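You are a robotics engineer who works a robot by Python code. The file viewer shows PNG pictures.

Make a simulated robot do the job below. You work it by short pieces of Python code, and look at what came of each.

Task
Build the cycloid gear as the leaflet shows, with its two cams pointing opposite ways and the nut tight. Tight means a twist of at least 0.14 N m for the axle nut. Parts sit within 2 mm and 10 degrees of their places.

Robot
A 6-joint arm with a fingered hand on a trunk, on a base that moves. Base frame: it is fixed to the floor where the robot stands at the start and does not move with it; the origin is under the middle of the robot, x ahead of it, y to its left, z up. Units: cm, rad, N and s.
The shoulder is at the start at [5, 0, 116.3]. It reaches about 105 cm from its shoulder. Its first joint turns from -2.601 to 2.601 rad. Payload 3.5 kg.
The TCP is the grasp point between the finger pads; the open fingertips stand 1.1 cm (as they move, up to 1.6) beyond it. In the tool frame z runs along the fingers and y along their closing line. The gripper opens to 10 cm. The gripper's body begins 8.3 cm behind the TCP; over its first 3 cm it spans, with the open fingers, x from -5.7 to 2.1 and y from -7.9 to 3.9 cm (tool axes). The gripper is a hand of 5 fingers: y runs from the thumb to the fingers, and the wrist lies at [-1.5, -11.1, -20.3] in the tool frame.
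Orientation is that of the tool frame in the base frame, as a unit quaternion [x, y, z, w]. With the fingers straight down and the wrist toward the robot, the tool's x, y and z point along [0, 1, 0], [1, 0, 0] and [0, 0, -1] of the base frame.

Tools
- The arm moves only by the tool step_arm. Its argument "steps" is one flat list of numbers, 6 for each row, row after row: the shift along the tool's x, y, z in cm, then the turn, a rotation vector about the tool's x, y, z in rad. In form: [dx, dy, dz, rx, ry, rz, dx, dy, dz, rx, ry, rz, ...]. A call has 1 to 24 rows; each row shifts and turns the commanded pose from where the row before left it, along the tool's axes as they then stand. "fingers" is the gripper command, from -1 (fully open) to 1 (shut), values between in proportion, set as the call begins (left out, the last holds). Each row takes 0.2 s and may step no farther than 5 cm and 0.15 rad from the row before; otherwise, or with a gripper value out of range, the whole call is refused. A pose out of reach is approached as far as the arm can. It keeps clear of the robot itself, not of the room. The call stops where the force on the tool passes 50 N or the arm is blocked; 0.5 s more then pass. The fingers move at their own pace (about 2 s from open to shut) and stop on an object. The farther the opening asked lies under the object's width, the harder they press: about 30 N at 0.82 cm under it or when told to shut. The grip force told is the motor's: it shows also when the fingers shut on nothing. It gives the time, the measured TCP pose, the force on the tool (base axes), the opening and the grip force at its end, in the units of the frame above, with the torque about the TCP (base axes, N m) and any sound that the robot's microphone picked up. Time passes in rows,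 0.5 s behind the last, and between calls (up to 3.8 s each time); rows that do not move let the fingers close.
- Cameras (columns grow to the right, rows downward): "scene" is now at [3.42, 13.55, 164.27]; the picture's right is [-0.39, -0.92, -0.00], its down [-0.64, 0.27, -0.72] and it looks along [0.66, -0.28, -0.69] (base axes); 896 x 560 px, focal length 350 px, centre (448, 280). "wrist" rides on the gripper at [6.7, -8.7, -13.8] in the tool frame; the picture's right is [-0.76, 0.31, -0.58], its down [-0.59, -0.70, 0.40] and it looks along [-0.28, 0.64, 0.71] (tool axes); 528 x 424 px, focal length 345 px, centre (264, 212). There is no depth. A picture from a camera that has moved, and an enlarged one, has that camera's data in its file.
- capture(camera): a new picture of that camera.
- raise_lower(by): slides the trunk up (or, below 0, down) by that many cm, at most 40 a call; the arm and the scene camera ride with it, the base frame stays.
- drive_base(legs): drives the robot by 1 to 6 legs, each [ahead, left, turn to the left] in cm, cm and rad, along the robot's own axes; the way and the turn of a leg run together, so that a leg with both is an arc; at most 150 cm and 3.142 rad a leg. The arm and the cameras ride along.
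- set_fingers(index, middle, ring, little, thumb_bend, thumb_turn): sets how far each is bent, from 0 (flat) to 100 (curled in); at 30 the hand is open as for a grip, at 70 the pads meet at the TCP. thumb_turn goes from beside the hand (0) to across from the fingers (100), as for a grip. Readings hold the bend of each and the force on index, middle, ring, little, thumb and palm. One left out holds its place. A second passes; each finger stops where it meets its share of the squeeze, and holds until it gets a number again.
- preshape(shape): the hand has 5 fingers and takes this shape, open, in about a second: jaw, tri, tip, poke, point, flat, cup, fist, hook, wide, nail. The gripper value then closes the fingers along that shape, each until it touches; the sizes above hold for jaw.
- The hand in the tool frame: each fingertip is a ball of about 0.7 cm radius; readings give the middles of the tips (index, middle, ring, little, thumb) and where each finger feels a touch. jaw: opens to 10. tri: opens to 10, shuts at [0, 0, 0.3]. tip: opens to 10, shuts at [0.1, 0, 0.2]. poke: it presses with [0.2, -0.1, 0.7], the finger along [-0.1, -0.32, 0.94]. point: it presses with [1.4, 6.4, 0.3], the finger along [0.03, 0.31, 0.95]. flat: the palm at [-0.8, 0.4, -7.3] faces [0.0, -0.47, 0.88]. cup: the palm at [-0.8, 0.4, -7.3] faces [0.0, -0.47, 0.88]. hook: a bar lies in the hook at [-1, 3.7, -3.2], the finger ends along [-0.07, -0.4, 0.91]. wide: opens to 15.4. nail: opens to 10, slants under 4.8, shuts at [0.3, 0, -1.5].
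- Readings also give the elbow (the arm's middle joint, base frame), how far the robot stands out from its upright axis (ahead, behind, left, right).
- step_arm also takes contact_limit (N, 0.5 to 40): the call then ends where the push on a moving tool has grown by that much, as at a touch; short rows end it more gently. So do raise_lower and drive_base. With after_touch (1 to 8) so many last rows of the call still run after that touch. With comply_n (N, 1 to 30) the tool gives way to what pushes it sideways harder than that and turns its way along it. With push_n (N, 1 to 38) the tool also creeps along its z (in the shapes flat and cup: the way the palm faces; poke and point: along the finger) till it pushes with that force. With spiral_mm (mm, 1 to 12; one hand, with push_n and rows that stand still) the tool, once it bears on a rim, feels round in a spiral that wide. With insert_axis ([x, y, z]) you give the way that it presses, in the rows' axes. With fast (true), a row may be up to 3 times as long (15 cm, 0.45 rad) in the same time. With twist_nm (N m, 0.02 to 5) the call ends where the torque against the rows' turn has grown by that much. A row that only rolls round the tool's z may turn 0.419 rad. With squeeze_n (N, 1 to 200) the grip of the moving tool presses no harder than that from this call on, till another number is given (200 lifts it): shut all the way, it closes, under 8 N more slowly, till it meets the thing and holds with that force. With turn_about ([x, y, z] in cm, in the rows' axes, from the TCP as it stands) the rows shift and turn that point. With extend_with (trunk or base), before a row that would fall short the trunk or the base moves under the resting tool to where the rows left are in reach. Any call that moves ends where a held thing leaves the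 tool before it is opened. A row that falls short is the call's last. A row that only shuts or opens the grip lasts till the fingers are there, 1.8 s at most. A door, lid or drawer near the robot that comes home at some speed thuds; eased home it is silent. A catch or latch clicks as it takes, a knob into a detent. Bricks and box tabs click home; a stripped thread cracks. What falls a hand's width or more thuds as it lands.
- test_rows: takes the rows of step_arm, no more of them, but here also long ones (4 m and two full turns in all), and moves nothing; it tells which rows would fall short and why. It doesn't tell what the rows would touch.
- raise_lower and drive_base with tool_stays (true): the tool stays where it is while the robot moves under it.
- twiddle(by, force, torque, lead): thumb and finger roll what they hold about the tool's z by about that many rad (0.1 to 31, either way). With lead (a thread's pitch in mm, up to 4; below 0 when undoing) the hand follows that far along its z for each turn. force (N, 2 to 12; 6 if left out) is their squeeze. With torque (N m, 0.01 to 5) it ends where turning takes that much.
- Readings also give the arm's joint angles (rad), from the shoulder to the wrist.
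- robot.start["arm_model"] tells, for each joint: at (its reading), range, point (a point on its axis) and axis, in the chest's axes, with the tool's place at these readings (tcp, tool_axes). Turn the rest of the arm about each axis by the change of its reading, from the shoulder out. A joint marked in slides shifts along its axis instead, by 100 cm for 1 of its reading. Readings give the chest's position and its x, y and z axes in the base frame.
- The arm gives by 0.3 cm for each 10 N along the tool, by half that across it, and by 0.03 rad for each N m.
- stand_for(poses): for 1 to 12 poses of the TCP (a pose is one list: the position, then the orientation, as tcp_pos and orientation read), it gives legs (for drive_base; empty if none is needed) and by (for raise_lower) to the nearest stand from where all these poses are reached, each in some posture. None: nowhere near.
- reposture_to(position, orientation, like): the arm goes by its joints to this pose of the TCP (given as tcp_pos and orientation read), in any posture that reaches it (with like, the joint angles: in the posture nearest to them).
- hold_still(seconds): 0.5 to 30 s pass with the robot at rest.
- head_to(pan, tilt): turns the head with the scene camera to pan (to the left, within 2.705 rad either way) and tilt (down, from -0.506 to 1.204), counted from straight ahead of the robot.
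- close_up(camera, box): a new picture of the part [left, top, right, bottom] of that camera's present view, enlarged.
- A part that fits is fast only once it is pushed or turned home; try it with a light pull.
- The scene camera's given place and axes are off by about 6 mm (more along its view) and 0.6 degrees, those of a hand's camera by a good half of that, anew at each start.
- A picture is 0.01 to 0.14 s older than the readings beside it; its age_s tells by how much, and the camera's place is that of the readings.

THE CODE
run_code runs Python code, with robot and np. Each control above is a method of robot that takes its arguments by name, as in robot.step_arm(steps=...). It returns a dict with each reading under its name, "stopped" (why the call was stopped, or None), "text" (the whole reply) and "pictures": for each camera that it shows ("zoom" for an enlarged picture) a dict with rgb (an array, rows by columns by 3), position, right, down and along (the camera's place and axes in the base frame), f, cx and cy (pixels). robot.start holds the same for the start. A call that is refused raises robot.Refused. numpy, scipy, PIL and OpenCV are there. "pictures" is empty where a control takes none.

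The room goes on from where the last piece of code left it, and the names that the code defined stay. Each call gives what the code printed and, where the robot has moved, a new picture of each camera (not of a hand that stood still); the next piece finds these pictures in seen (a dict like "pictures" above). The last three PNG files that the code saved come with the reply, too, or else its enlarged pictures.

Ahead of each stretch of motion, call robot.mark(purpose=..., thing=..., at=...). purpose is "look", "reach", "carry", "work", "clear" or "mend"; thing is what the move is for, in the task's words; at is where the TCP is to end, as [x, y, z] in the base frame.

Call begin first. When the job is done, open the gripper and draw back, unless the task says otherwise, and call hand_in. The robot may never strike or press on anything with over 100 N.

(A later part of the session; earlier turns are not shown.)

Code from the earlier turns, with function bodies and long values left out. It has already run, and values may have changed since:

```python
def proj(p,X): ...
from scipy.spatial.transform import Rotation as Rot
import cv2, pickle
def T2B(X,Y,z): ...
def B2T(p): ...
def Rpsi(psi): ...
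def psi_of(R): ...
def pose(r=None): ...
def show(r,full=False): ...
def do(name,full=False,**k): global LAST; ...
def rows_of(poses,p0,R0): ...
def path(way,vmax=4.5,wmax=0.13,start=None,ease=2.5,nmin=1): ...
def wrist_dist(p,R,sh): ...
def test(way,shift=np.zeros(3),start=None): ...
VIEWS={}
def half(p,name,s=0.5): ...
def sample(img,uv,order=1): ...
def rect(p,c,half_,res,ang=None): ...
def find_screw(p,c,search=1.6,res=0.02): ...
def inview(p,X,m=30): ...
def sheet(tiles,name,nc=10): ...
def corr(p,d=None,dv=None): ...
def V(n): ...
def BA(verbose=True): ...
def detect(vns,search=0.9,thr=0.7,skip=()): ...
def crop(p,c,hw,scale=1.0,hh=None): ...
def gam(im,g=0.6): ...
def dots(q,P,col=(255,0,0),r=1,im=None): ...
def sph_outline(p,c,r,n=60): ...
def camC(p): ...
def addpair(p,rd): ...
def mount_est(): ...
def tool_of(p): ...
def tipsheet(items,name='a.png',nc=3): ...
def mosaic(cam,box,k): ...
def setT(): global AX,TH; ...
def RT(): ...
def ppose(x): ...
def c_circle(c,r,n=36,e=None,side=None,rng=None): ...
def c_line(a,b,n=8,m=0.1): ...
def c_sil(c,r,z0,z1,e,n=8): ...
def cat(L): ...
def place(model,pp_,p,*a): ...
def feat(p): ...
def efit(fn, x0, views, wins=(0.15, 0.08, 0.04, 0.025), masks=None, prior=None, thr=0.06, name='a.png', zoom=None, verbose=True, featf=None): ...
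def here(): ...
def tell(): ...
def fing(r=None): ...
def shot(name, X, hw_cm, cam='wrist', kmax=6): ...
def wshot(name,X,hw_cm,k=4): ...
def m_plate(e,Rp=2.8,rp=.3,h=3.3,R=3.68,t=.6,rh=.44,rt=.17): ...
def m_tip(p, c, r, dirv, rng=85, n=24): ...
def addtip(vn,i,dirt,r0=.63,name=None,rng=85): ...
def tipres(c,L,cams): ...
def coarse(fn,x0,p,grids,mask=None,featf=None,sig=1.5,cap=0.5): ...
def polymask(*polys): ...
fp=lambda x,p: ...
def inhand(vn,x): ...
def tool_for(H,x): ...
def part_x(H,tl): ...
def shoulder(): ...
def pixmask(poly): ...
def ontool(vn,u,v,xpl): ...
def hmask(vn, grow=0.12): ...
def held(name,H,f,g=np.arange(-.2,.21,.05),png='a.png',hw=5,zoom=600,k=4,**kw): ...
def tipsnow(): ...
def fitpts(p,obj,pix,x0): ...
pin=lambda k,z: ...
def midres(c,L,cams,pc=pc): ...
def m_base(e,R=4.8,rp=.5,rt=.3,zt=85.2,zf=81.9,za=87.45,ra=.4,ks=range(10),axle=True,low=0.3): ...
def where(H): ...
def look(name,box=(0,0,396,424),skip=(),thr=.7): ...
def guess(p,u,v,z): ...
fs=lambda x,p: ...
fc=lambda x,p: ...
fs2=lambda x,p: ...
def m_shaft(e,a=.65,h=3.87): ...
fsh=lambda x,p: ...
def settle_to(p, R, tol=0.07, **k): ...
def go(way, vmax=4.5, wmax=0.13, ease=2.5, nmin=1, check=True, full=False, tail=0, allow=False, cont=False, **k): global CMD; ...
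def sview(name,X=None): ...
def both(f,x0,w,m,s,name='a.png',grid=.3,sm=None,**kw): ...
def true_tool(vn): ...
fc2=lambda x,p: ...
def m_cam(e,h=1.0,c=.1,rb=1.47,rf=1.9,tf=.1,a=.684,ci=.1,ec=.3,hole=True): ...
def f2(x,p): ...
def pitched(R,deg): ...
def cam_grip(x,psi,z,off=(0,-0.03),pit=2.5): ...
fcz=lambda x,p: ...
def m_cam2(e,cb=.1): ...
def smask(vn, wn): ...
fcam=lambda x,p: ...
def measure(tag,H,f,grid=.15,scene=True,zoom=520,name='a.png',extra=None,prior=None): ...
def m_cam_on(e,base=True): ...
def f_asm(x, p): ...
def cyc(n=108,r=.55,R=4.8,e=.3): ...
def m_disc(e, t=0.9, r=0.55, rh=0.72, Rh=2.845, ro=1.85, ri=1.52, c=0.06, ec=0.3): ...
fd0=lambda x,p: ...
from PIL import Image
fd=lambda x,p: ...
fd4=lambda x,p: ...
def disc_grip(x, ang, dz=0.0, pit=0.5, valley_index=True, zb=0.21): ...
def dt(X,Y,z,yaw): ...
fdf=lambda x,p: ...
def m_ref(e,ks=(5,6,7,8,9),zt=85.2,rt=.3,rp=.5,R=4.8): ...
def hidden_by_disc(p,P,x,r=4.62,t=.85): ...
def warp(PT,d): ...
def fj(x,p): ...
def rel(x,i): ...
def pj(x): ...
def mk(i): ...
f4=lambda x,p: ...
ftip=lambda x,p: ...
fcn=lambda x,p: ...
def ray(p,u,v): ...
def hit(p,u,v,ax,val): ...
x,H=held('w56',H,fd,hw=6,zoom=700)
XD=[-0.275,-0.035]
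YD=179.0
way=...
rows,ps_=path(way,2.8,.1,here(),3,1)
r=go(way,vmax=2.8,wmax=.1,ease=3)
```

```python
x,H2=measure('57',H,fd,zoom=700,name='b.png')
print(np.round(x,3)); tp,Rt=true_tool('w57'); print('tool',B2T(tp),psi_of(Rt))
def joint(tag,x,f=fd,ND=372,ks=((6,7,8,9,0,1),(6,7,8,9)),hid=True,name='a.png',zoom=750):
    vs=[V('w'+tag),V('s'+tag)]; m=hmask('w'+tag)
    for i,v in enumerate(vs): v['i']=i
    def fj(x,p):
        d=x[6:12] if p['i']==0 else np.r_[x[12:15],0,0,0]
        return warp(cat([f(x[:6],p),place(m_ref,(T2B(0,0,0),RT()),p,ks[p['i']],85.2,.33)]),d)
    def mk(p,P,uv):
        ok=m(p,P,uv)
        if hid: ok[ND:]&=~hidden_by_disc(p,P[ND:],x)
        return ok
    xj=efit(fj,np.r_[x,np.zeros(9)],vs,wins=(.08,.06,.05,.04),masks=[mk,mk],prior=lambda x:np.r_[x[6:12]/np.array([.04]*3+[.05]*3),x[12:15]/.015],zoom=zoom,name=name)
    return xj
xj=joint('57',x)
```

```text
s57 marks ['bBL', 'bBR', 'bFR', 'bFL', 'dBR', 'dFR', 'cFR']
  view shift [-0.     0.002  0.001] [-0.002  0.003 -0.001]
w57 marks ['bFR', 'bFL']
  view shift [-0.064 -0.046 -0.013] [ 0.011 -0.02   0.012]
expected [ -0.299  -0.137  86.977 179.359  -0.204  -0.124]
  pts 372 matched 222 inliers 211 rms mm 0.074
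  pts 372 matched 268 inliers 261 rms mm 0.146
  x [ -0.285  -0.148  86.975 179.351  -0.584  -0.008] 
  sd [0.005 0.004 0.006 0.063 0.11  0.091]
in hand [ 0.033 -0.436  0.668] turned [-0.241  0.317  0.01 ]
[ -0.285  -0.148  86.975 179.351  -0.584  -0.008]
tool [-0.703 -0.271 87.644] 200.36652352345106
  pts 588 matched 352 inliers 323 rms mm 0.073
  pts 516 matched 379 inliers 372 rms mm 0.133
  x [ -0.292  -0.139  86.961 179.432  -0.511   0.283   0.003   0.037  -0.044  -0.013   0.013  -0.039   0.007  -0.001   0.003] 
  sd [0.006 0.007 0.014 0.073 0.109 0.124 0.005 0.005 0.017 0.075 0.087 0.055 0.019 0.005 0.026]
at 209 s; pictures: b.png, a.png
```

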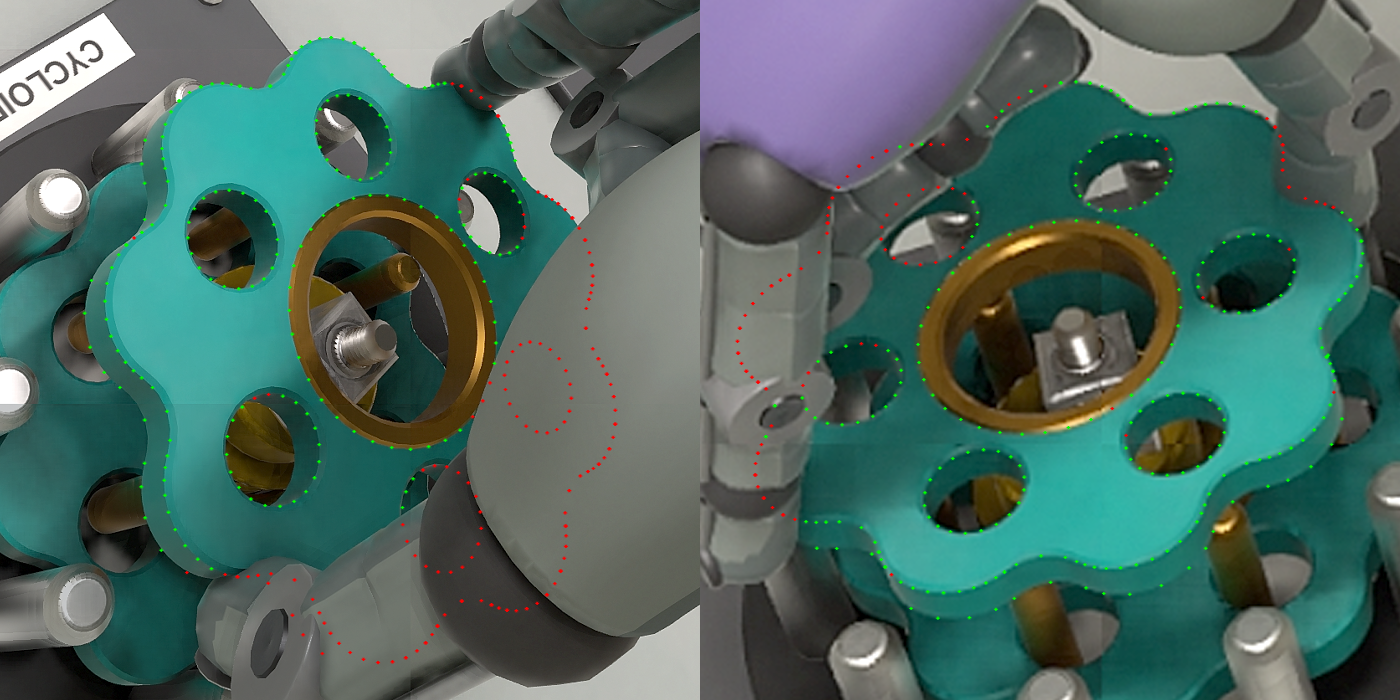

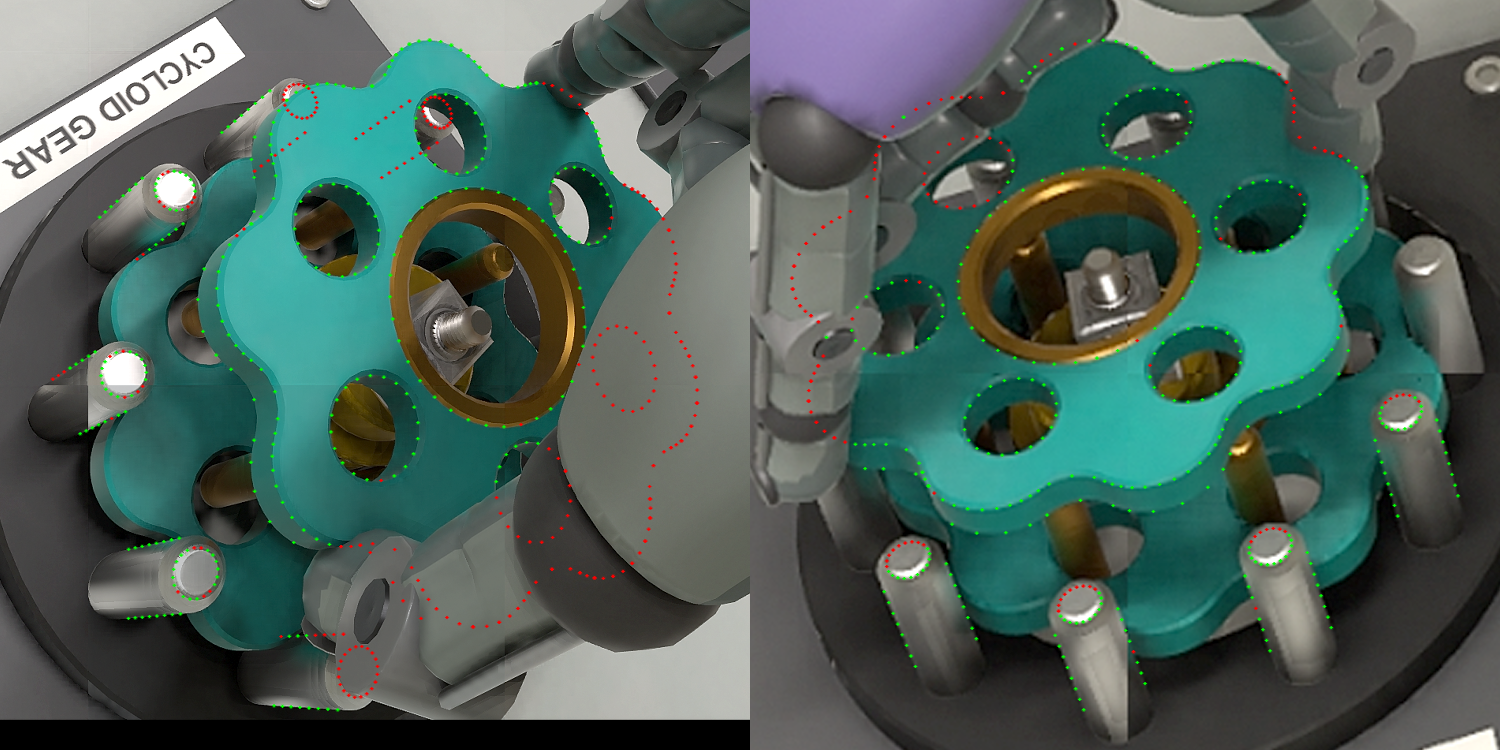

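```python
x=np.array([-0.29,-0.143,86.97,179.4,-0.55,0.15]); H=inhand('w57',x); CMD=true_tool('w57')
r=go([dt(XD[0],XD[1],86.5,YD),dt(XD[0],XD[1],85.72,YD)],vmax=.35,cont=True,contact_limit=2.5); fing()
```

```text
t 210.1 stop: None tcp [ 70.27 -15.23  86.47] T [-0.617 -0.236 86.47 ] psi 199.72 z-axis [ 0.016  0.005 -1.   ] F [-0.1, 0.1, -0.8] M [0.02, 0.01, -0.01] open 8.15 grip 13.7
bend [39.0, 100.0, 100.0, 100.0, 37.0, 99.0] ff [13.4, 0.0, 0.1, 0.1, 14.3, 0.0] tips [[0.13, 4.52, 0.19], [-0.82, -1.65, -4.9], [-2.32, -1.92, -5.57], [-3.18, -1.65, -6.3], [-0.01, -4.87, 0.3]]
   touch : [[0.02, 4.18, -0.07], None, None, None, [-0.04, -4.4, 0.3]]
   joints allow a turn about the tool's z of : [4.189, -1.047]
at 210 s; pictures: scene, wrist
```

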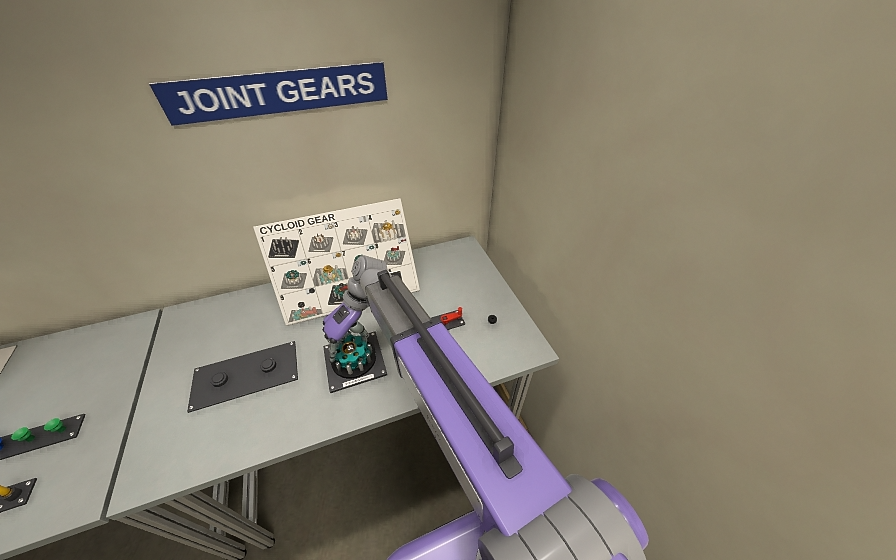

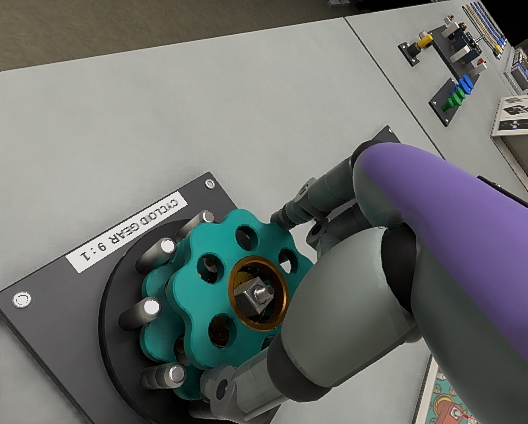

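```python
x,H2=measure('58',H,fd,zoom=700,name=None)
print(np.round(x,3)); tp,Rt=true_tool('w58'); print('tool',B2T(tp),psi_of(Rt))
xj=joint('58',x)
```

```text
s58 marks ['bBL', 'bBR', 'bFR', 'bFL', 'dBR', 'dFR', 'cFR']
  view shift [0.001 0.002 0.002] [-0.004  0.002 -0.002]
w58 marks ['bFR', 'bFL']
  view shift [-0.027  0.015 -0.028] [-0.004 -0.015 -0.005]
expected [ -0.294  -0.036  85.691 178.905   0.006   0.256]
  pts 372 matched 222 inliers 215 rms mm 0.080
  pts 372 matched 281 inliers 255 rms mm 0.142
  x [ -0.282  -0.046  85.71  178.8     0.04    0.02 ] 
  sd [0.004 0.003 0.006 0.063 0.11  0.088]
in hand [ 0.041 -0.442  0.654] turned [0.234 0.049 0.102]
[ -0.282  -0.046  85.71  178.8     0.04    0.02 ]
tool [-0.707 -0.167 86.364] 199.8716601328763
  pts 588 matched 358 inliers 332 rms mm 0.074
  pts 516 matched 401 inliers 368 rms mm 0.128
  x [ -0.29   -0.03   85.675 178.928   0.075   0.251  -0.004   0.035  -0.02    0.031  -0.031  -0.099   0.015  -0.001   0.003] 
  sd [0.006 0.006 0.014 0.079 0.119 0.139 0.005 0.005 0.017 0.096 0.115 0.058 0.022 0.005 0.029]
at 210 s; pictures: a.png
```

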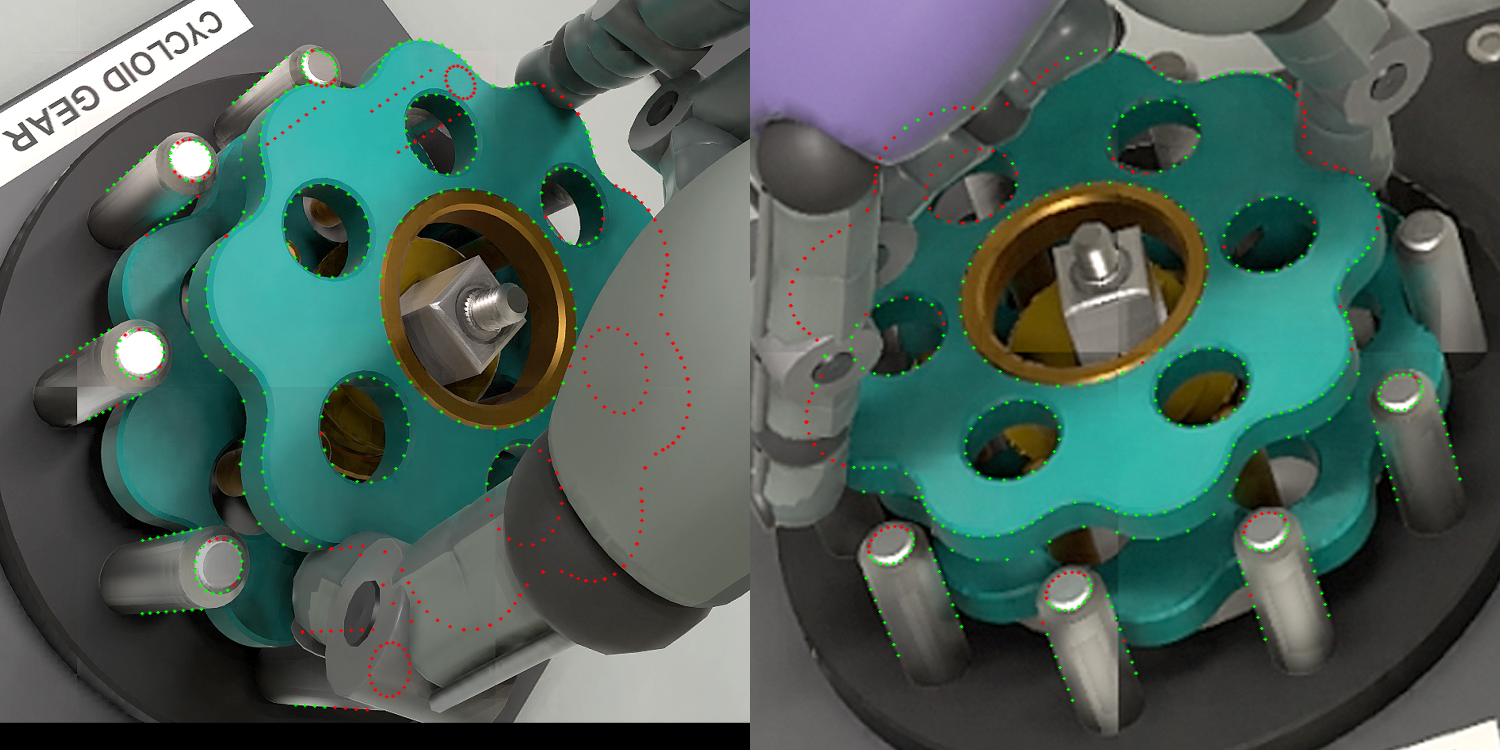

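```python
p,R=true_tool('w58'); CMD=(p,R); dxy=RT()@np.array([0.012,0.003,0])
R2=Rot.from_rotvec([0,0,np.radians(.2)]).as_matrix()@R
r=go([(p+dxy+[0,0,-.6],R2),(p+dxy+[0,0,-1.85],R2)],vmax=.15,cont=True,contact_limit=3,allow=True); fing()
```

```text
t 213.4 stop: stopped in row 14: the force on the tool changed by as much as was asked; the commanded pose now lies on the row's line, as far along as the tool got tcp [ 70.21 -15.45  84.81] T [-0.385 -0.233 84.81 ] psi 199.72 z-axis [ 0.016  0.003 -1.   ] F [-0.3, 1.1, 1.8] M [-0.05, -0.03, 0.0] open 8.15 grip 13.6
bend [39.0, 100.0, 100.0, 100.0, 37.0, 99.0] ff [13.4, 0.0, 0.0, 0.0, 15.2, 0.0] tips [[-0.06, 4.48, 0.29], [-0.82, -1.65, -4.9], [-2.32, -1.92, -5.57], [-3.18, -1.65, -6.3], [0.14, -4.87, 0.36]]
   touch : [[0.01, 4.1, -0.08], None, None, None, [0.04, -4.53, 0.44]]
   joints allow a turn about the tool's z of : [4.363, -1.047]
   stopped in row 14 : the force on the tool changed by as much as was asked; the commanded pose now lies on the row's line, as far along as the tool got
at 213 s; pictures: scene, wrist
```

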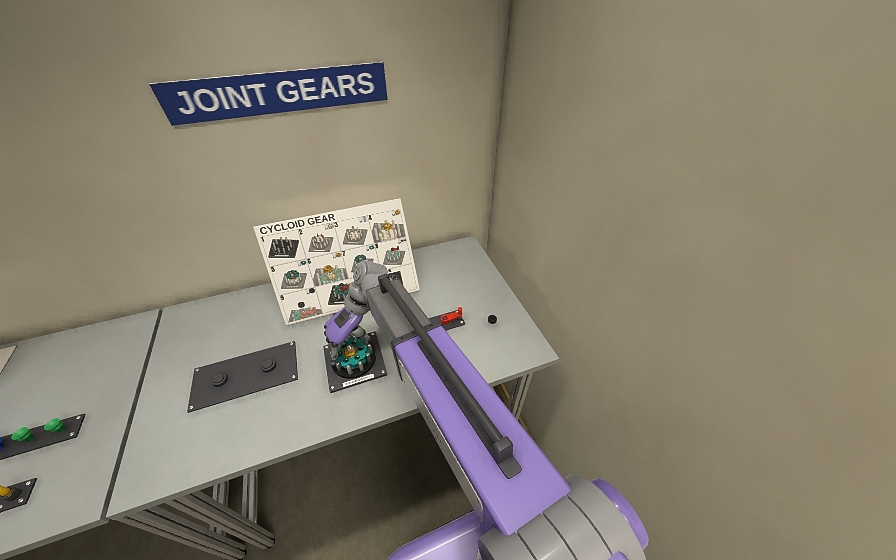

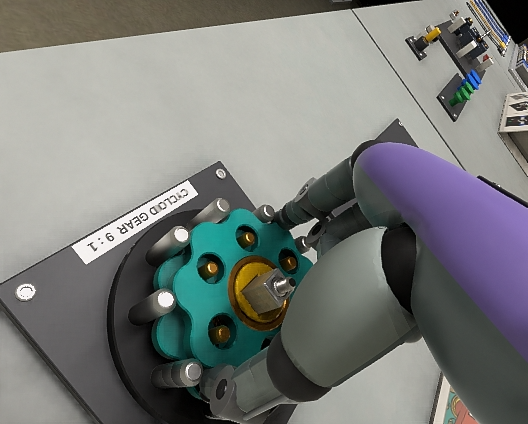

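```python
x,H2=measure('59',H2,fd,zoom=750)
print(np.round(x,3)); tp,Rt=true_tool('w59'); print('tool',B2T(tp),psi_of(Rt))
```

```text
s59 marks ['bBL', 'bBR', 'bFR', 'bFL', 'dBR', 'dFR', 'cFR']
  view shift [0.    0.003 0.002] [-0.005  0.003 -0.003]
w59 marks ['bFR', 'bFL']
  view shift [-0.028 -0.006  0.045] [-0.004 -0.013  0.002]
expected [ -0.25   -0.035  84.197 178.828  -0.022   0.049]
  pts 372 matched 214 inliers 207 rms mm 0.066
  pts 372 matched 262 inliers 240 rms mm 0.156
  x [ -0.282  -0.039  84.155 178.576  -0.029   0.239] 
  sd [0.005 0.003 0.006 0.06  0.107 0.084]
in hand [ 0.034 -0.411  0.695] turned [-0.179 -0.057  0.255]
[ -0.282  -0.039  84.155 178.576  -0.029   0.239]
tool [-0.675 -0.155 84.852] 199.90034857801925
at 213 s; pictures: a.png
```

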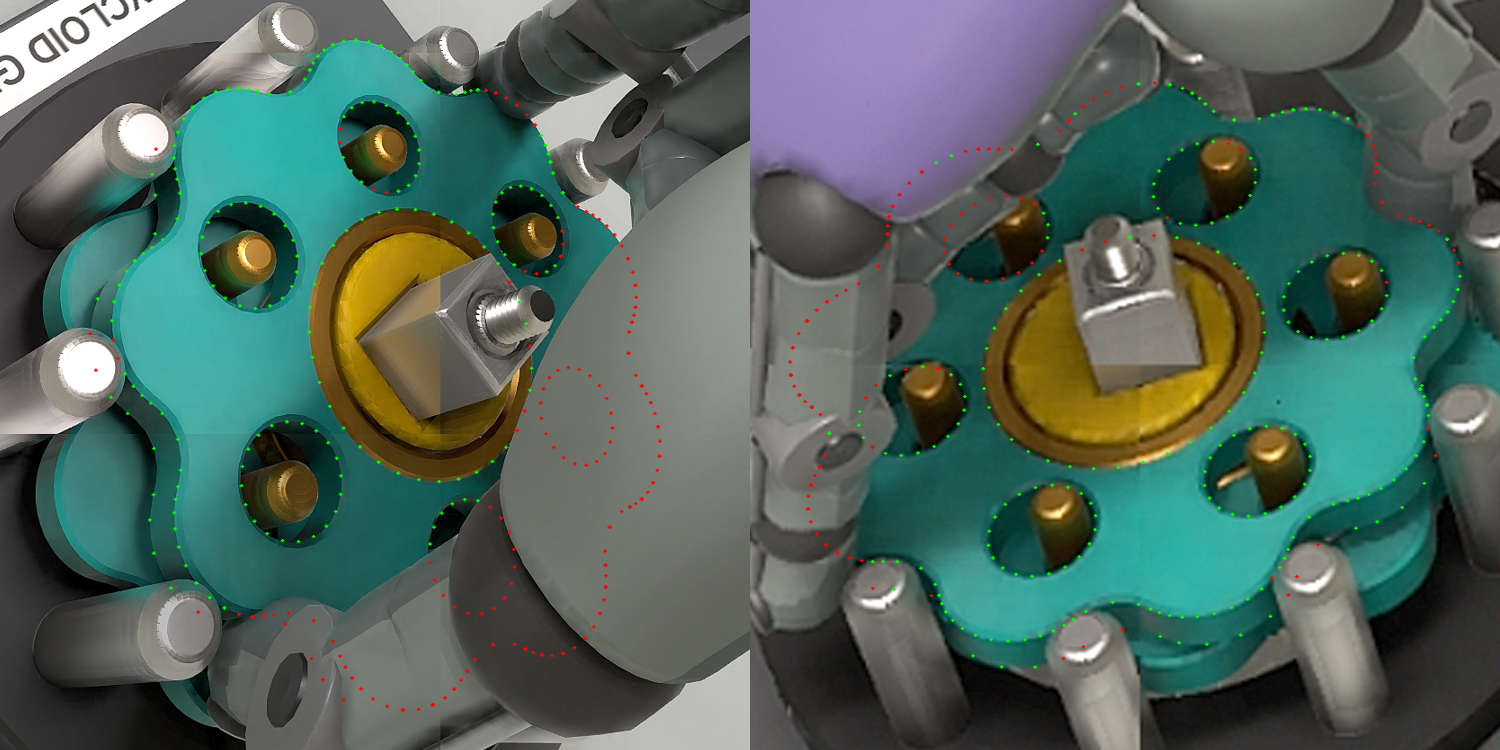

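```python
p,R=here()
robot.mark(purpose='clear',thing='upper cycloid disc',at=[float(v) for v in p+[0,0,4.5]])
r=do('step_arm',steps=[0.]*6,fingers=-0.82); fing()
if max(r['finger forces'])<4:
    r=go([(p+[0,0,4.5],R)],vmax=1.3,ease=2); fing()
```

```text
t 214.5 stop: None tcp [ 70.22 -15.45  84.8 ] T [-0.388 -0.226 84.8  ] psi 199.72 z-axis [ 0.016  0.003 -1.   ] F [-0.9, 0.4, 0.3] M [0.03, -0.02, 0.0] open 9.34 grip 0.1
bend [35.0, 100.0, 100.0, 100.0, 31.0, 98.0] ff [0.0, 0.0, 0.1, 0.0, 0.4, 0.0] tips [[0.02, 5.01, 0.11], [-0.82, -1.65, -4.9], [-2.23, -1.88, -5.41], [-3.26, -1.66, -6.19], [0.03, -5.43, 0.45]]
   mean force : [0.17, 0.17, 0.28]
   joints allow a turn about the tool's z of : [4.363, -1.047]
t 215.9 stop: None tcp [ 70.16 -15.24  89.43] T [-0.575 -0.337 89.43 ] psi 199.72 z-axis [ 0.016  0.003 -1.   ] F [-0.1, 0.8, -0.8] M [0.0, 0.01, 0.0] open 9.04 grip 0.0
bend [34.0, 91.0, 94.0, 96.0, 34.0, 98.0] ff [0.0, 0.0, 0.1, 0.0, 0.0, 0.1] tips [[-0.03, 5.21, 0.02], [-0.89, -1.19, -3.27], [-2.37, -1.62, -4.09], [-3.33, -1.64, -5.02], [-0.04, -5.32, 0.26]]
   joints allow a turn about the tool's z of : [4.014, -0.873]
at 216 s; pictures: scene, wrist
```

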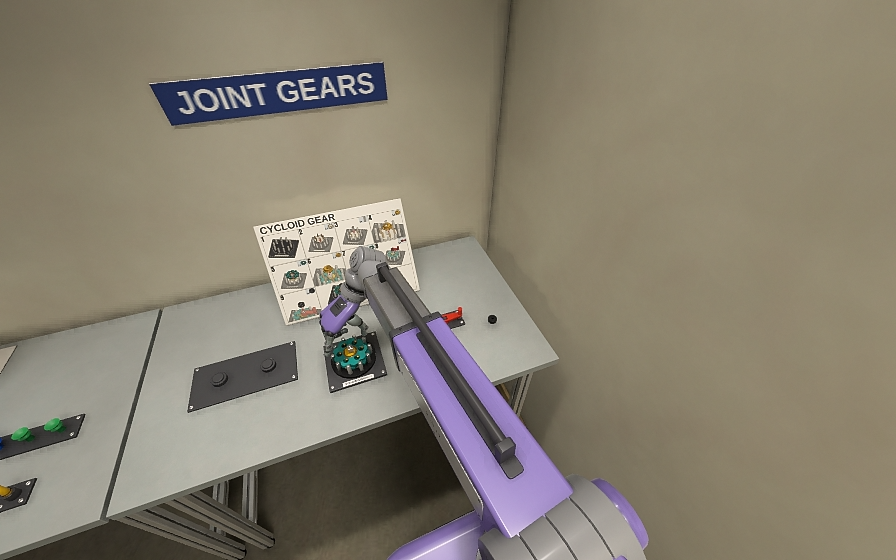

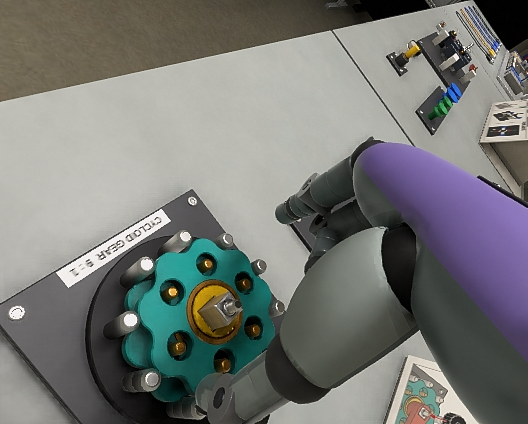

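```python
s=sview('s60'); w,m=look('w60'); s=V('s60')
xd2=efit(fd,[-.28,-.04,84.1,178.7,0,0],[w,s],wins=(.08,.06,.04,.03),masks=[m]*2,zoom=700,name='a.png')
xs=efit(fsh,[0,-.04,82.79,-1,0,0],[w,s],wins=(.08,.06,.04,.03),masks=[lambda p,P,uv:m(p,P,uv)&(P[:,2]>85.15)]*2,zoom=500,name='b.png',prior=lambda x:np.r_[(x[2]-82.79)/.02,x[4]/.2,x[5]/.2])
tl=[]
for nm in VIEWS:
    v=V(nm); X=T2B(30.3,4,82); d=(X-v['position'])@v['along']
    if d<5: continue
    uv=proj(v,X); h,w_=v['rgb'].shape[:2]
    if 0<uv[0]<w_ and 0<uv[1]<h:
        hw=5*v['f']/d; q=crop(v,uv,hw,200/hw+1e-6); im=gam(q['rgb'],.8)[:400,:400].copy(); cv2.putText(im,nm+' %.0f'%(v['f']/d),(5,20),0,.7,(255,255,0),2); tl.append(im)
print(len(tl)); 
while len(tl)%4: tl.append(np.zeros_like(tl[0]))
Image.fromarray(np.vstack([np.hstack(tl[i:i+4]) for i in range(0,len(tl),4)])).save('c.png')
```

```text
s60 marks ['bBR', 'bFR', 'bFL', 'dBR', 'dFR', 'cFR']
  view shift [-0.     0.001  0.002] [-0.002  0.001 -0.   ]
w60 marks ['bFR', 'bFL']
  view shift [-0.085  0.004 -0.042] [ 0.    -0.032 -0.002]
  pts 372 matched 304 inliers 293 rms mm 0.085
  pts 372 matched 358 inliers 334 rms mm 0.162
  x [ -0.261  -0.026  84.075 178.443  -0.095  -0.343] 
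  sd [0.003 0.003 0.006 0.053 0.087 0.077]
  pts 96 matched 36 inliers 36 rms mm 0.061
  pts 96 matched 30 inliers 29 rms mm 0.179
  x [-0.001 -0.045 82.784 -0.649  0.006 -0.088] 
  sd [0.028 0.02  0.023 0.423 0.336 0.455]
28
at 216 s; pictures: a.png, b.png
```

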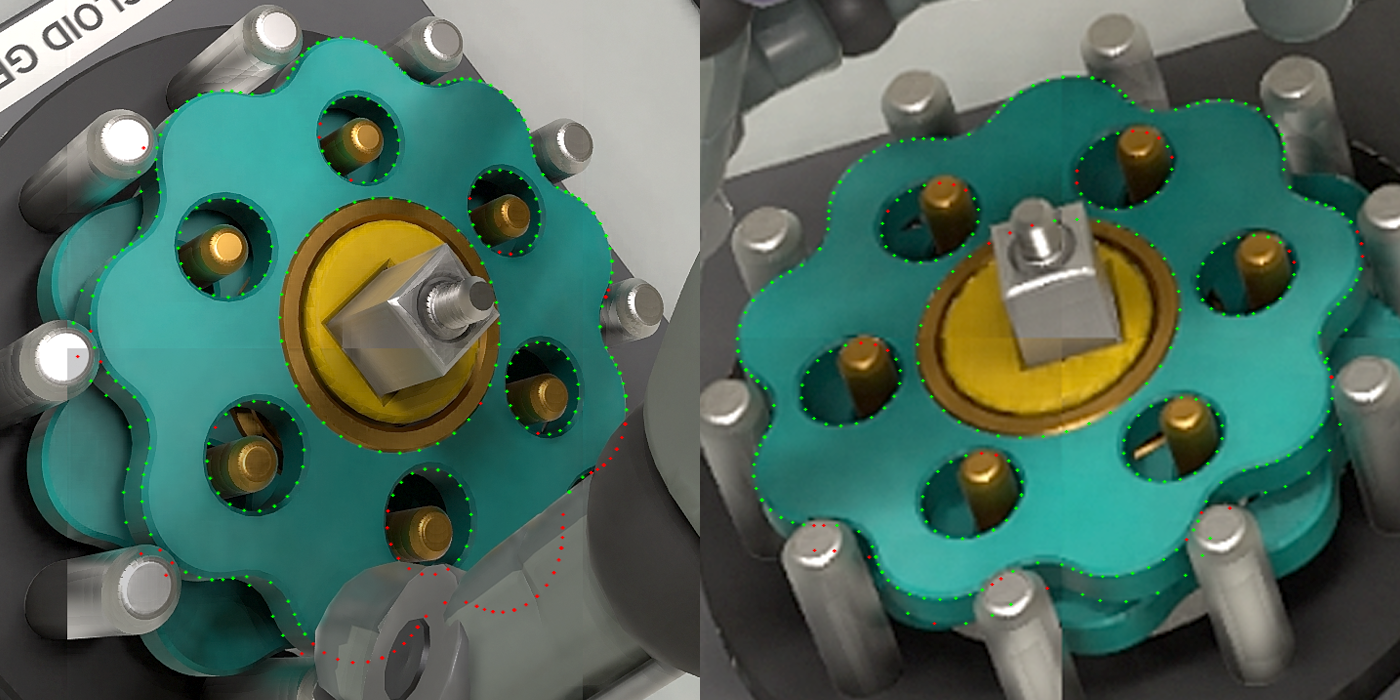

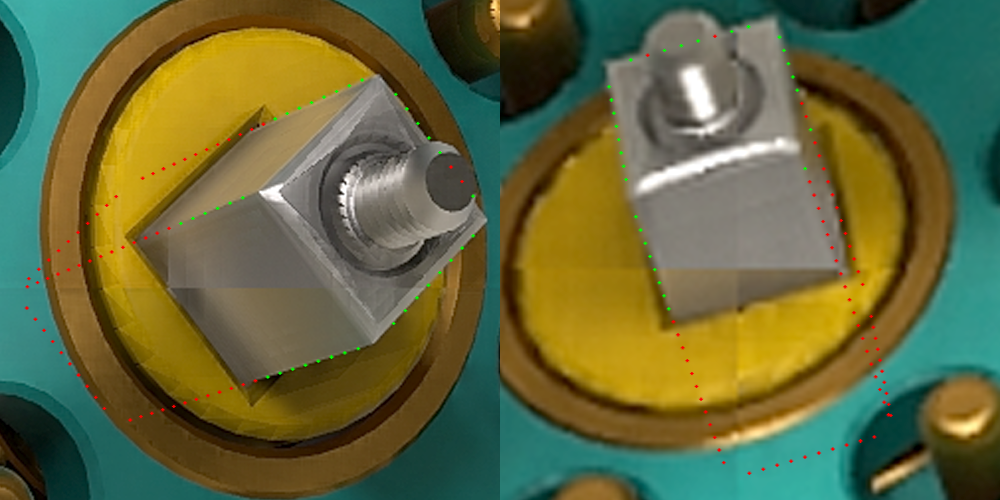

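```python
im=np.vstack([np.hstack([cv2.resize(t,(230,230),interpolation=cv2.INTER_AREA) for t in tl[i:i+7]]) for i in range(0,len(tl),7)])
Image.fromarray(im).save('c.png')
```

```text
at 216 s; pictures: c.png
```

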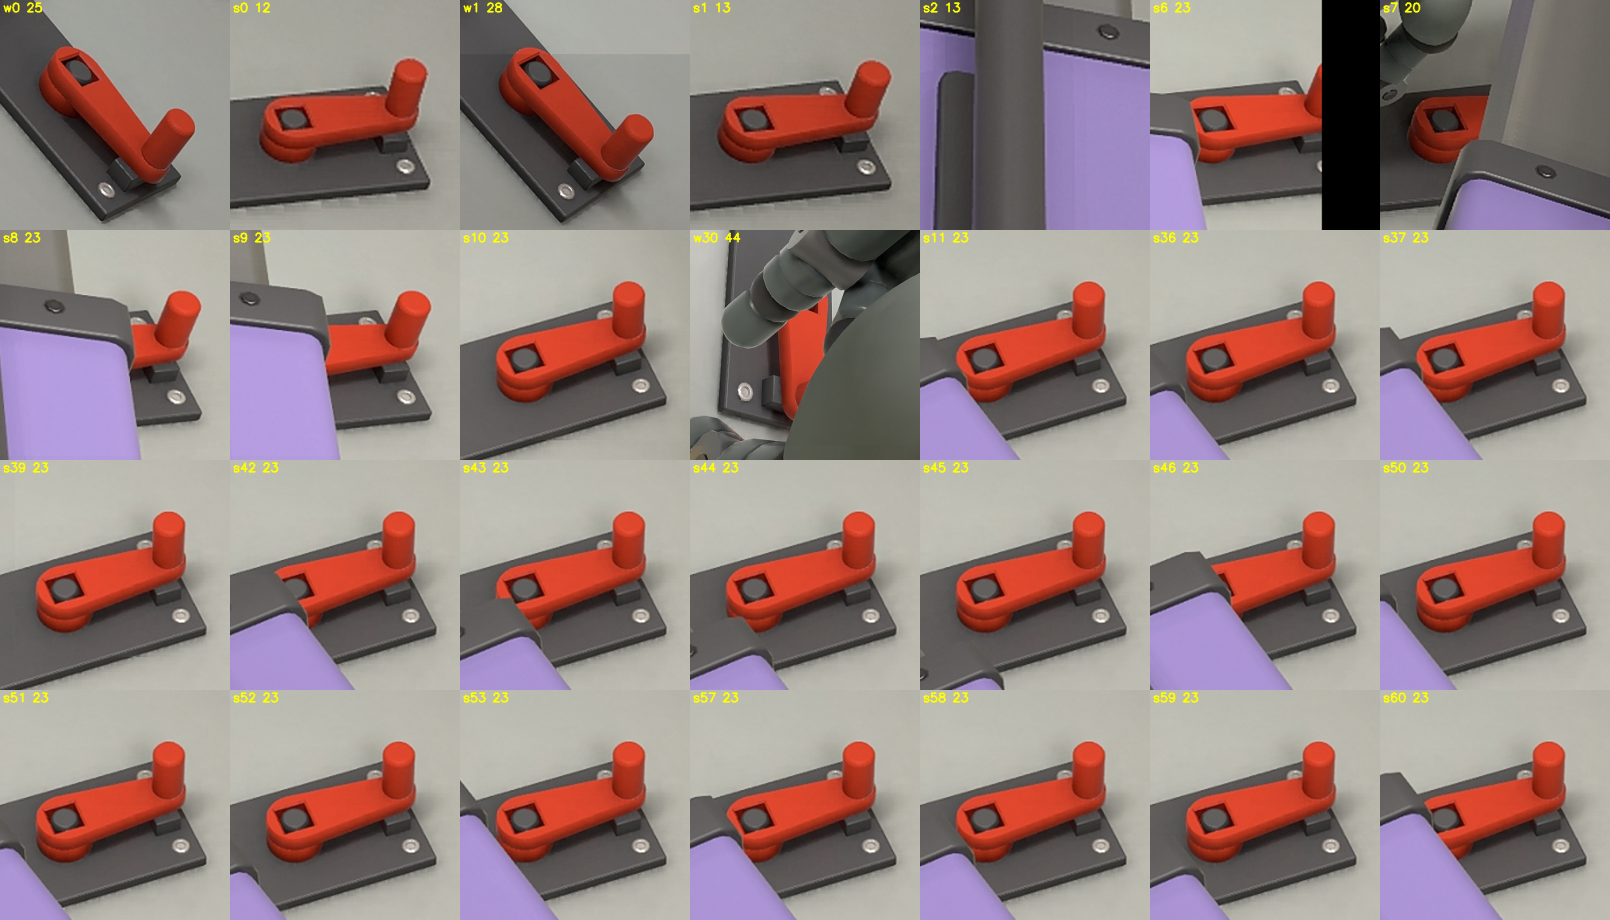

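```python
def zc(nm,X,hwcm,Z=800):
    v=V(nm); d=(X-v['position'])@v['along']; hw=hwcm*v['f']/d; q=crop(v,proj(v,X),hw,Z/2/hw+1e-6); q['rgb']=gam(q['rgb'],.8)[:Z,:Z].copy(); return q
Xc=T2B(30.3,4,82.5)
qa,qb=zc('w1',Xc,4.6),zc('s51',Xc,4.6)
Image.fromarray(np.hstack([qa['rgb'],qb['rgb']])).save('a.png')
print(B2T(V('w1')['position']),B2T(V('s1')['position']),B2T(V('w0')['position']))
```

```text
[ 40.11  -31.826 116.945] [-17.099 -59.675 163.514] [ 46.361 -43.596 116.943]
at 216 s; pictures: a.png
```

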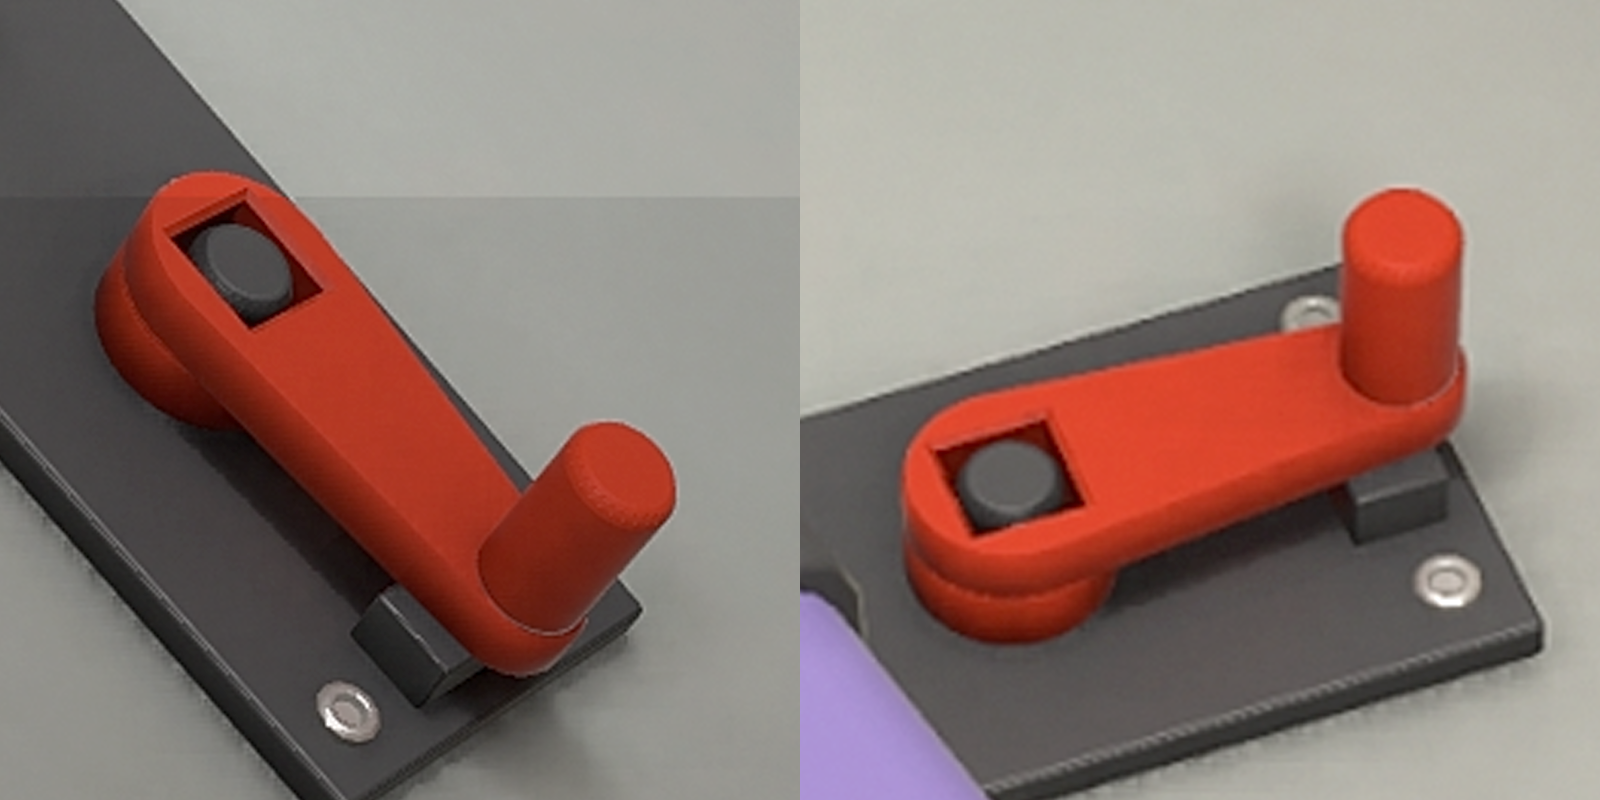

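```python
def t2(a,b):
    A=[];bb=[]
    for q,(u,v) in((qa,a),(qb,(b[0]-800,b[1]))):
        d=ray(q,u,v); d/=np.linalg.norm(d); M=np.eye(3)-np.outer(d,d); A.append(M); bb.append(M@q['position'])
    X=np.linalg.lstsq(np.vstack(A),np.concatenate(bb),rcond=None)[0]; return B2T(X),np.linalg.norm(np.vstack(A)@X-np.concatenate(bb))
for nm,a,b in[('c-,-',(168,236),(973,537)),('c+,-',(251,328),(1086,505)),('c+,+',(328,286),(1051,411)),('c-,+',(247,187),(932,449)),('knob top',(622,464),(1403,228)),('peg top',(246,259),(1010,474))]: print(nm,*t2(a,b))
```

```text
c-,- [27.277  3.329 82.09 ] 0.006541196848374528
c+,- [28.646  3.314 82.117] 0.014564410493142782
c+,+ [28.691  4.595 82.282] 0.025596814988963216
c-,+ [27.241  4.606 82.274] 0.03904037672609123
knob top [32.733  3.926 84.56 ] 0.044925197832248846
peg top [27.952  3.948 82.199] 0.02573786760091848
at 216 s; pictures: none, as the robot has not moved
```

```python
def ray_d(p,u,v): return p['right']*(u-p['cx'])/p['f']+p['down']*(v-p['cy'])/p['f']+p['along']
def ray(p,u,v):
    d=ray_d(p,u,v); return np.array(p['position']),d/np.linalg.norm(d)
def hit(p,u,v,ax,val):
    o=B2T(p['position']); d=RT().T@ray_d(p,u,v); return o+d*(val-o[ax])/d[ax]
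def m_crank(e,zt=1.6,zb=.75,r1=1.2,r2=.8,L=4.8,rk=.68,zk=3.95,rh=1.17,a=.72,hole=True):
    c=.05; al=np.arcsin((r1-r2)/L); out=[]
    # outline of the arm: hull of two circles
    A=np.r_[np.linspace(np.pi/2-al,3*np.pi/2+al,20),np.linspace(-np.pi/2+al,np.pi/2-al,12)]; N=np.c_[np.cos(A),np.sin(A)]
    P=np.r_[r1*N[:20],[L,0]+r2*N[20:]]
    for s_ in(1,-1):
        n=np.array([np.sin(al),s_*np.cos(al)]); t=np.linspace(.07,.93,16)[:,None]; P=np.r_[P,r1*n*(1-t)+t*([L,0]+r2*n)]; N=np.r_[N,np.tile(n,(16,1))]
    T=np.c_[-N[:,1],N[:,0],0*N[:,0]]; d=e[:2]-P; facing=(d*N).sum(1)/np.linalg.norm(d,axis=1)
    def behind_knob(Q):
        d=e-Q; s=np.clip(((np.array([L,0])-Q[:,:2])*d[:,:2]).sum(1)/(d[:,:2]**2).sum(1),0,1); X=Q+d*s[:,None]; return (np.linalg.norm(X[:,:2]-[L,0],axis=1)<rk+.05)&(s>0)&(X[:,2]<zk+.8)
    top=np.c_[P,0*P[:,0]+zt-c]; bot=np.c_[P,0*P[:,0]+zb+c]
    out+=[(top,T),(bot,T)]; vis=[~behind_knob(top)&(abs(facing)>.15),facing>.25]
    def add(PT,v=None): out.append(PT); vis.append(np.ones(len(PT[0]),bool) if v is None else v)
    add(c_circle([0,0,c],rh,12,e,'near',65)); add(c_sil(np.array([L,0]),rk,zt+.2,zk-.3,e,8)); add(c_circle([L,0,zk-.15],rk,10,e,'far',70)); add(c_circle([L,0,zt],rk,8,e,'near',65))
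    C=np.array([[a,a],[-a,a],[-a,-a],[a,-a]])
    for i in range(4):
        PT=c_line([*C[i],zt],[*C[(i+1)%4],zt],8,.12); add(PT,~behind_knob(PT[0])&hole)
    P,T=cat(out); m_crank.vis=np.concatenate(vis); return P,T
def cvis(m=None):
    return lambda p,P,uv: m_crank.vis&(m(p,P,uv) if m else True)
fk0=lambda x,p:place(m_crank,ppose([x[0],x[1],80.6,x[2]]),p,*x[3:])
vv=[V('w1'),V('s51'),V('w0'),V('s1')]
xk=efit(fk0,[27.96,3.96,-.4,1.6,.75,1.2,.8,4.8,.68,3.95,1.17,.7],vv[:3],wins=(.15,.1,.06,.04,.03),masks=[cvis()]*3,zoom=600,name='a.png')
```

```text
pts 206 matched 146 inliers 135 rms mm 0.151
  pts 206 matched 142 inliers 119 rms mm 0.133
  pts 206 matched 144 inliers 134 rms mm 0.167
  x [28.015  4.039 -0.392  1.585  0.724  1.229  0.751  4.756  0.681  3.944  1.328  0.671] 
  sd [0.008 0.016 0.197 0.013 0.015 0.009 0.012 0.01  0.006 0.022 0.021 0.009]
at 216 s; pictures: a.png
```

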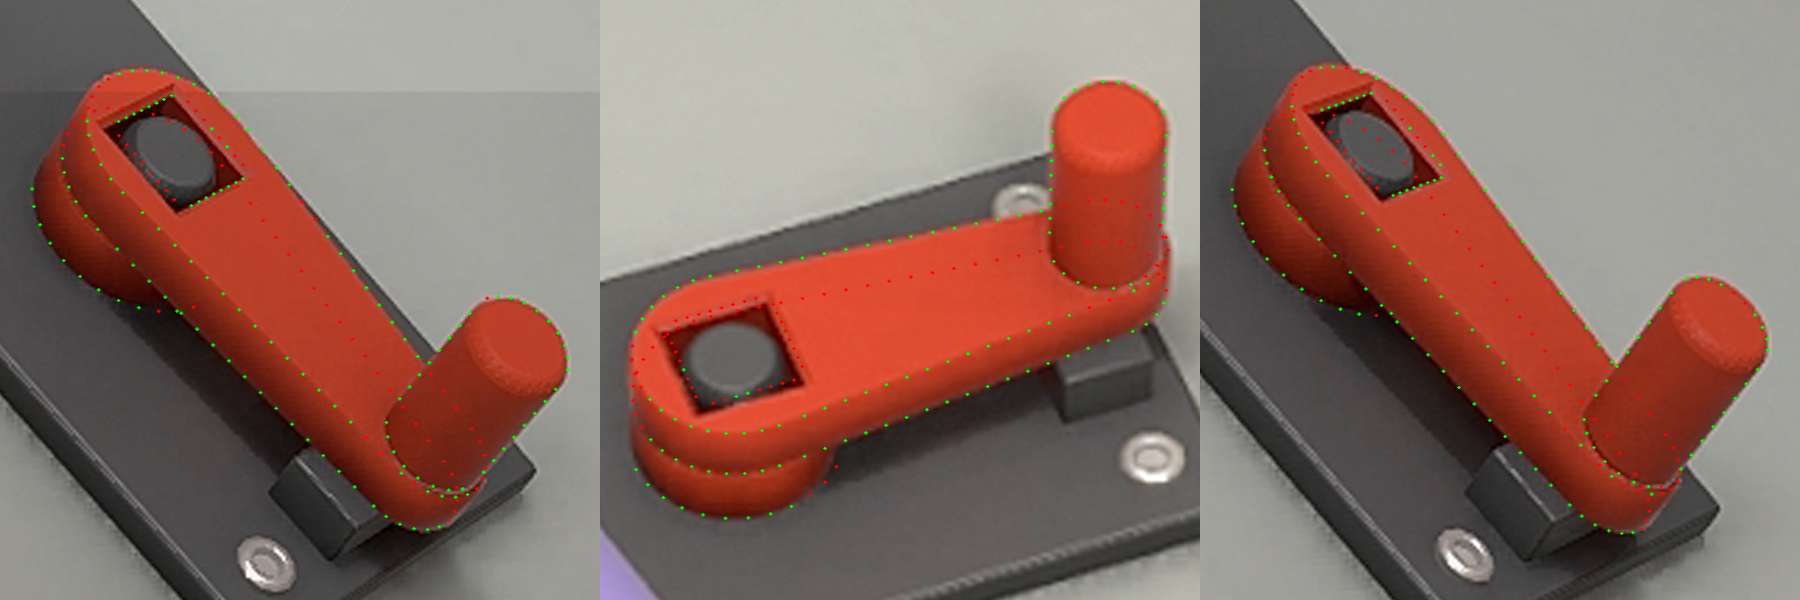

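```python
KP=list(xk[3:]); xK=np.array([27.99,4.0,80.6,-.4,0,0])
def crank_grip(x,dz=0.,gx=.45,pit=.7):
    o,Ro=ppose(x); c=o+Ro@[gx,0,1.08]; R=pitched(Rpsi(x[3]+90),pit); return c-R@np.array([.02,-.08,.3])+[0,0,dz],R
pg,Rg=crank_grip(xK); ph,Rh_=crank_grip(xK,2.2); print(B2T(pg))
way=[(T2B(5,1.2,90.6),Rpsi(178)),(T2B(23,4.2,89.3),Rpsi(104)),(ph+[0,0,1.6],Rh_),(ph,Rh_)]
rows,ps_=path(way,3.5,.14,here(),2.5,1); print(len(rows)//6, robot.test_rows(steps=rows)['text'][:100])
for q,Rq in ps_: print(np.round(B2T(q),2),round(psi_of(Rq),1),round(wrist_dist(q,Rq,shoulder()),1))
robot.mark(purpose='reach',thing='crank',at=[float(v) for v in pg])
r=go(way,vmax=3.5,wmax=.14,fingers=0.2); fing()
```

```text
[28.461  4.08  81.979]
17 every row is in reach
fingertips at the last pose, as now bent (base frame): [[71.8, -46.1, 84.2], [
[ 0.    0.05 89.52] 196.8 62.9
[ 1.63  0.43 90.01] 190.8 62.0
[ 3.64  0.9  90.48] 183.3 60.9
[ 5.57  1.33 90.6 ] 175.7 59.8
[ 7.4   1.72 90.58] 168.2 58.7
[ 9.14  2.08 90.55] 160.7 57.6
[10.83  2.41 90.48] 153.1 56.6
[12.5   2.71 90.39] 145.6 55.6
[14.19  3.   90.28] 138.0 54.7
[15.93  3.27 90.13] 130.5 53.9
[17.76  3.54 89.94] 123.0 53.3
[19.71  3.8  89.72] 115.4 52.8
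[21.83  4.06 89.45] 107.9 52.5
[24.25  4.25 88.98] 100.4 52.4
[27.09  4.17 87.58] 93.0 52.6
[28.46  4.08 85.49] 89.6 53.0
[28.46  4.08 84.18] 89.6 53.3
t 219.7 stop: None tcp [ 66.88 -44.75  84.32] T [28.8    4.027 84.32 ] psi 89.42 z-axis [-0.011  0.002 -1.   ] F [-0.2, 0.2, 0.4] M [-0.04, 0.04, -0.02] open 4.13 grip 0.0
bend [53.0, 91.0, 94.0, 96.0, 54.0, 100.0] ff [0.0, 0.0, 0.1, 0.1, 0.1, 0.0] tips [[0.13, 2.71, 0.35], [-0.84, -1.15, -3.22], [-2.37, -1.62, -4.09], [-3.32, -1.58, -4.96], [0.01, -2.85, 0.33]]
   joints allow a turn about the tool's z of : [2.793, -2.443]
at 220 s; pictures: scene, wrist
```

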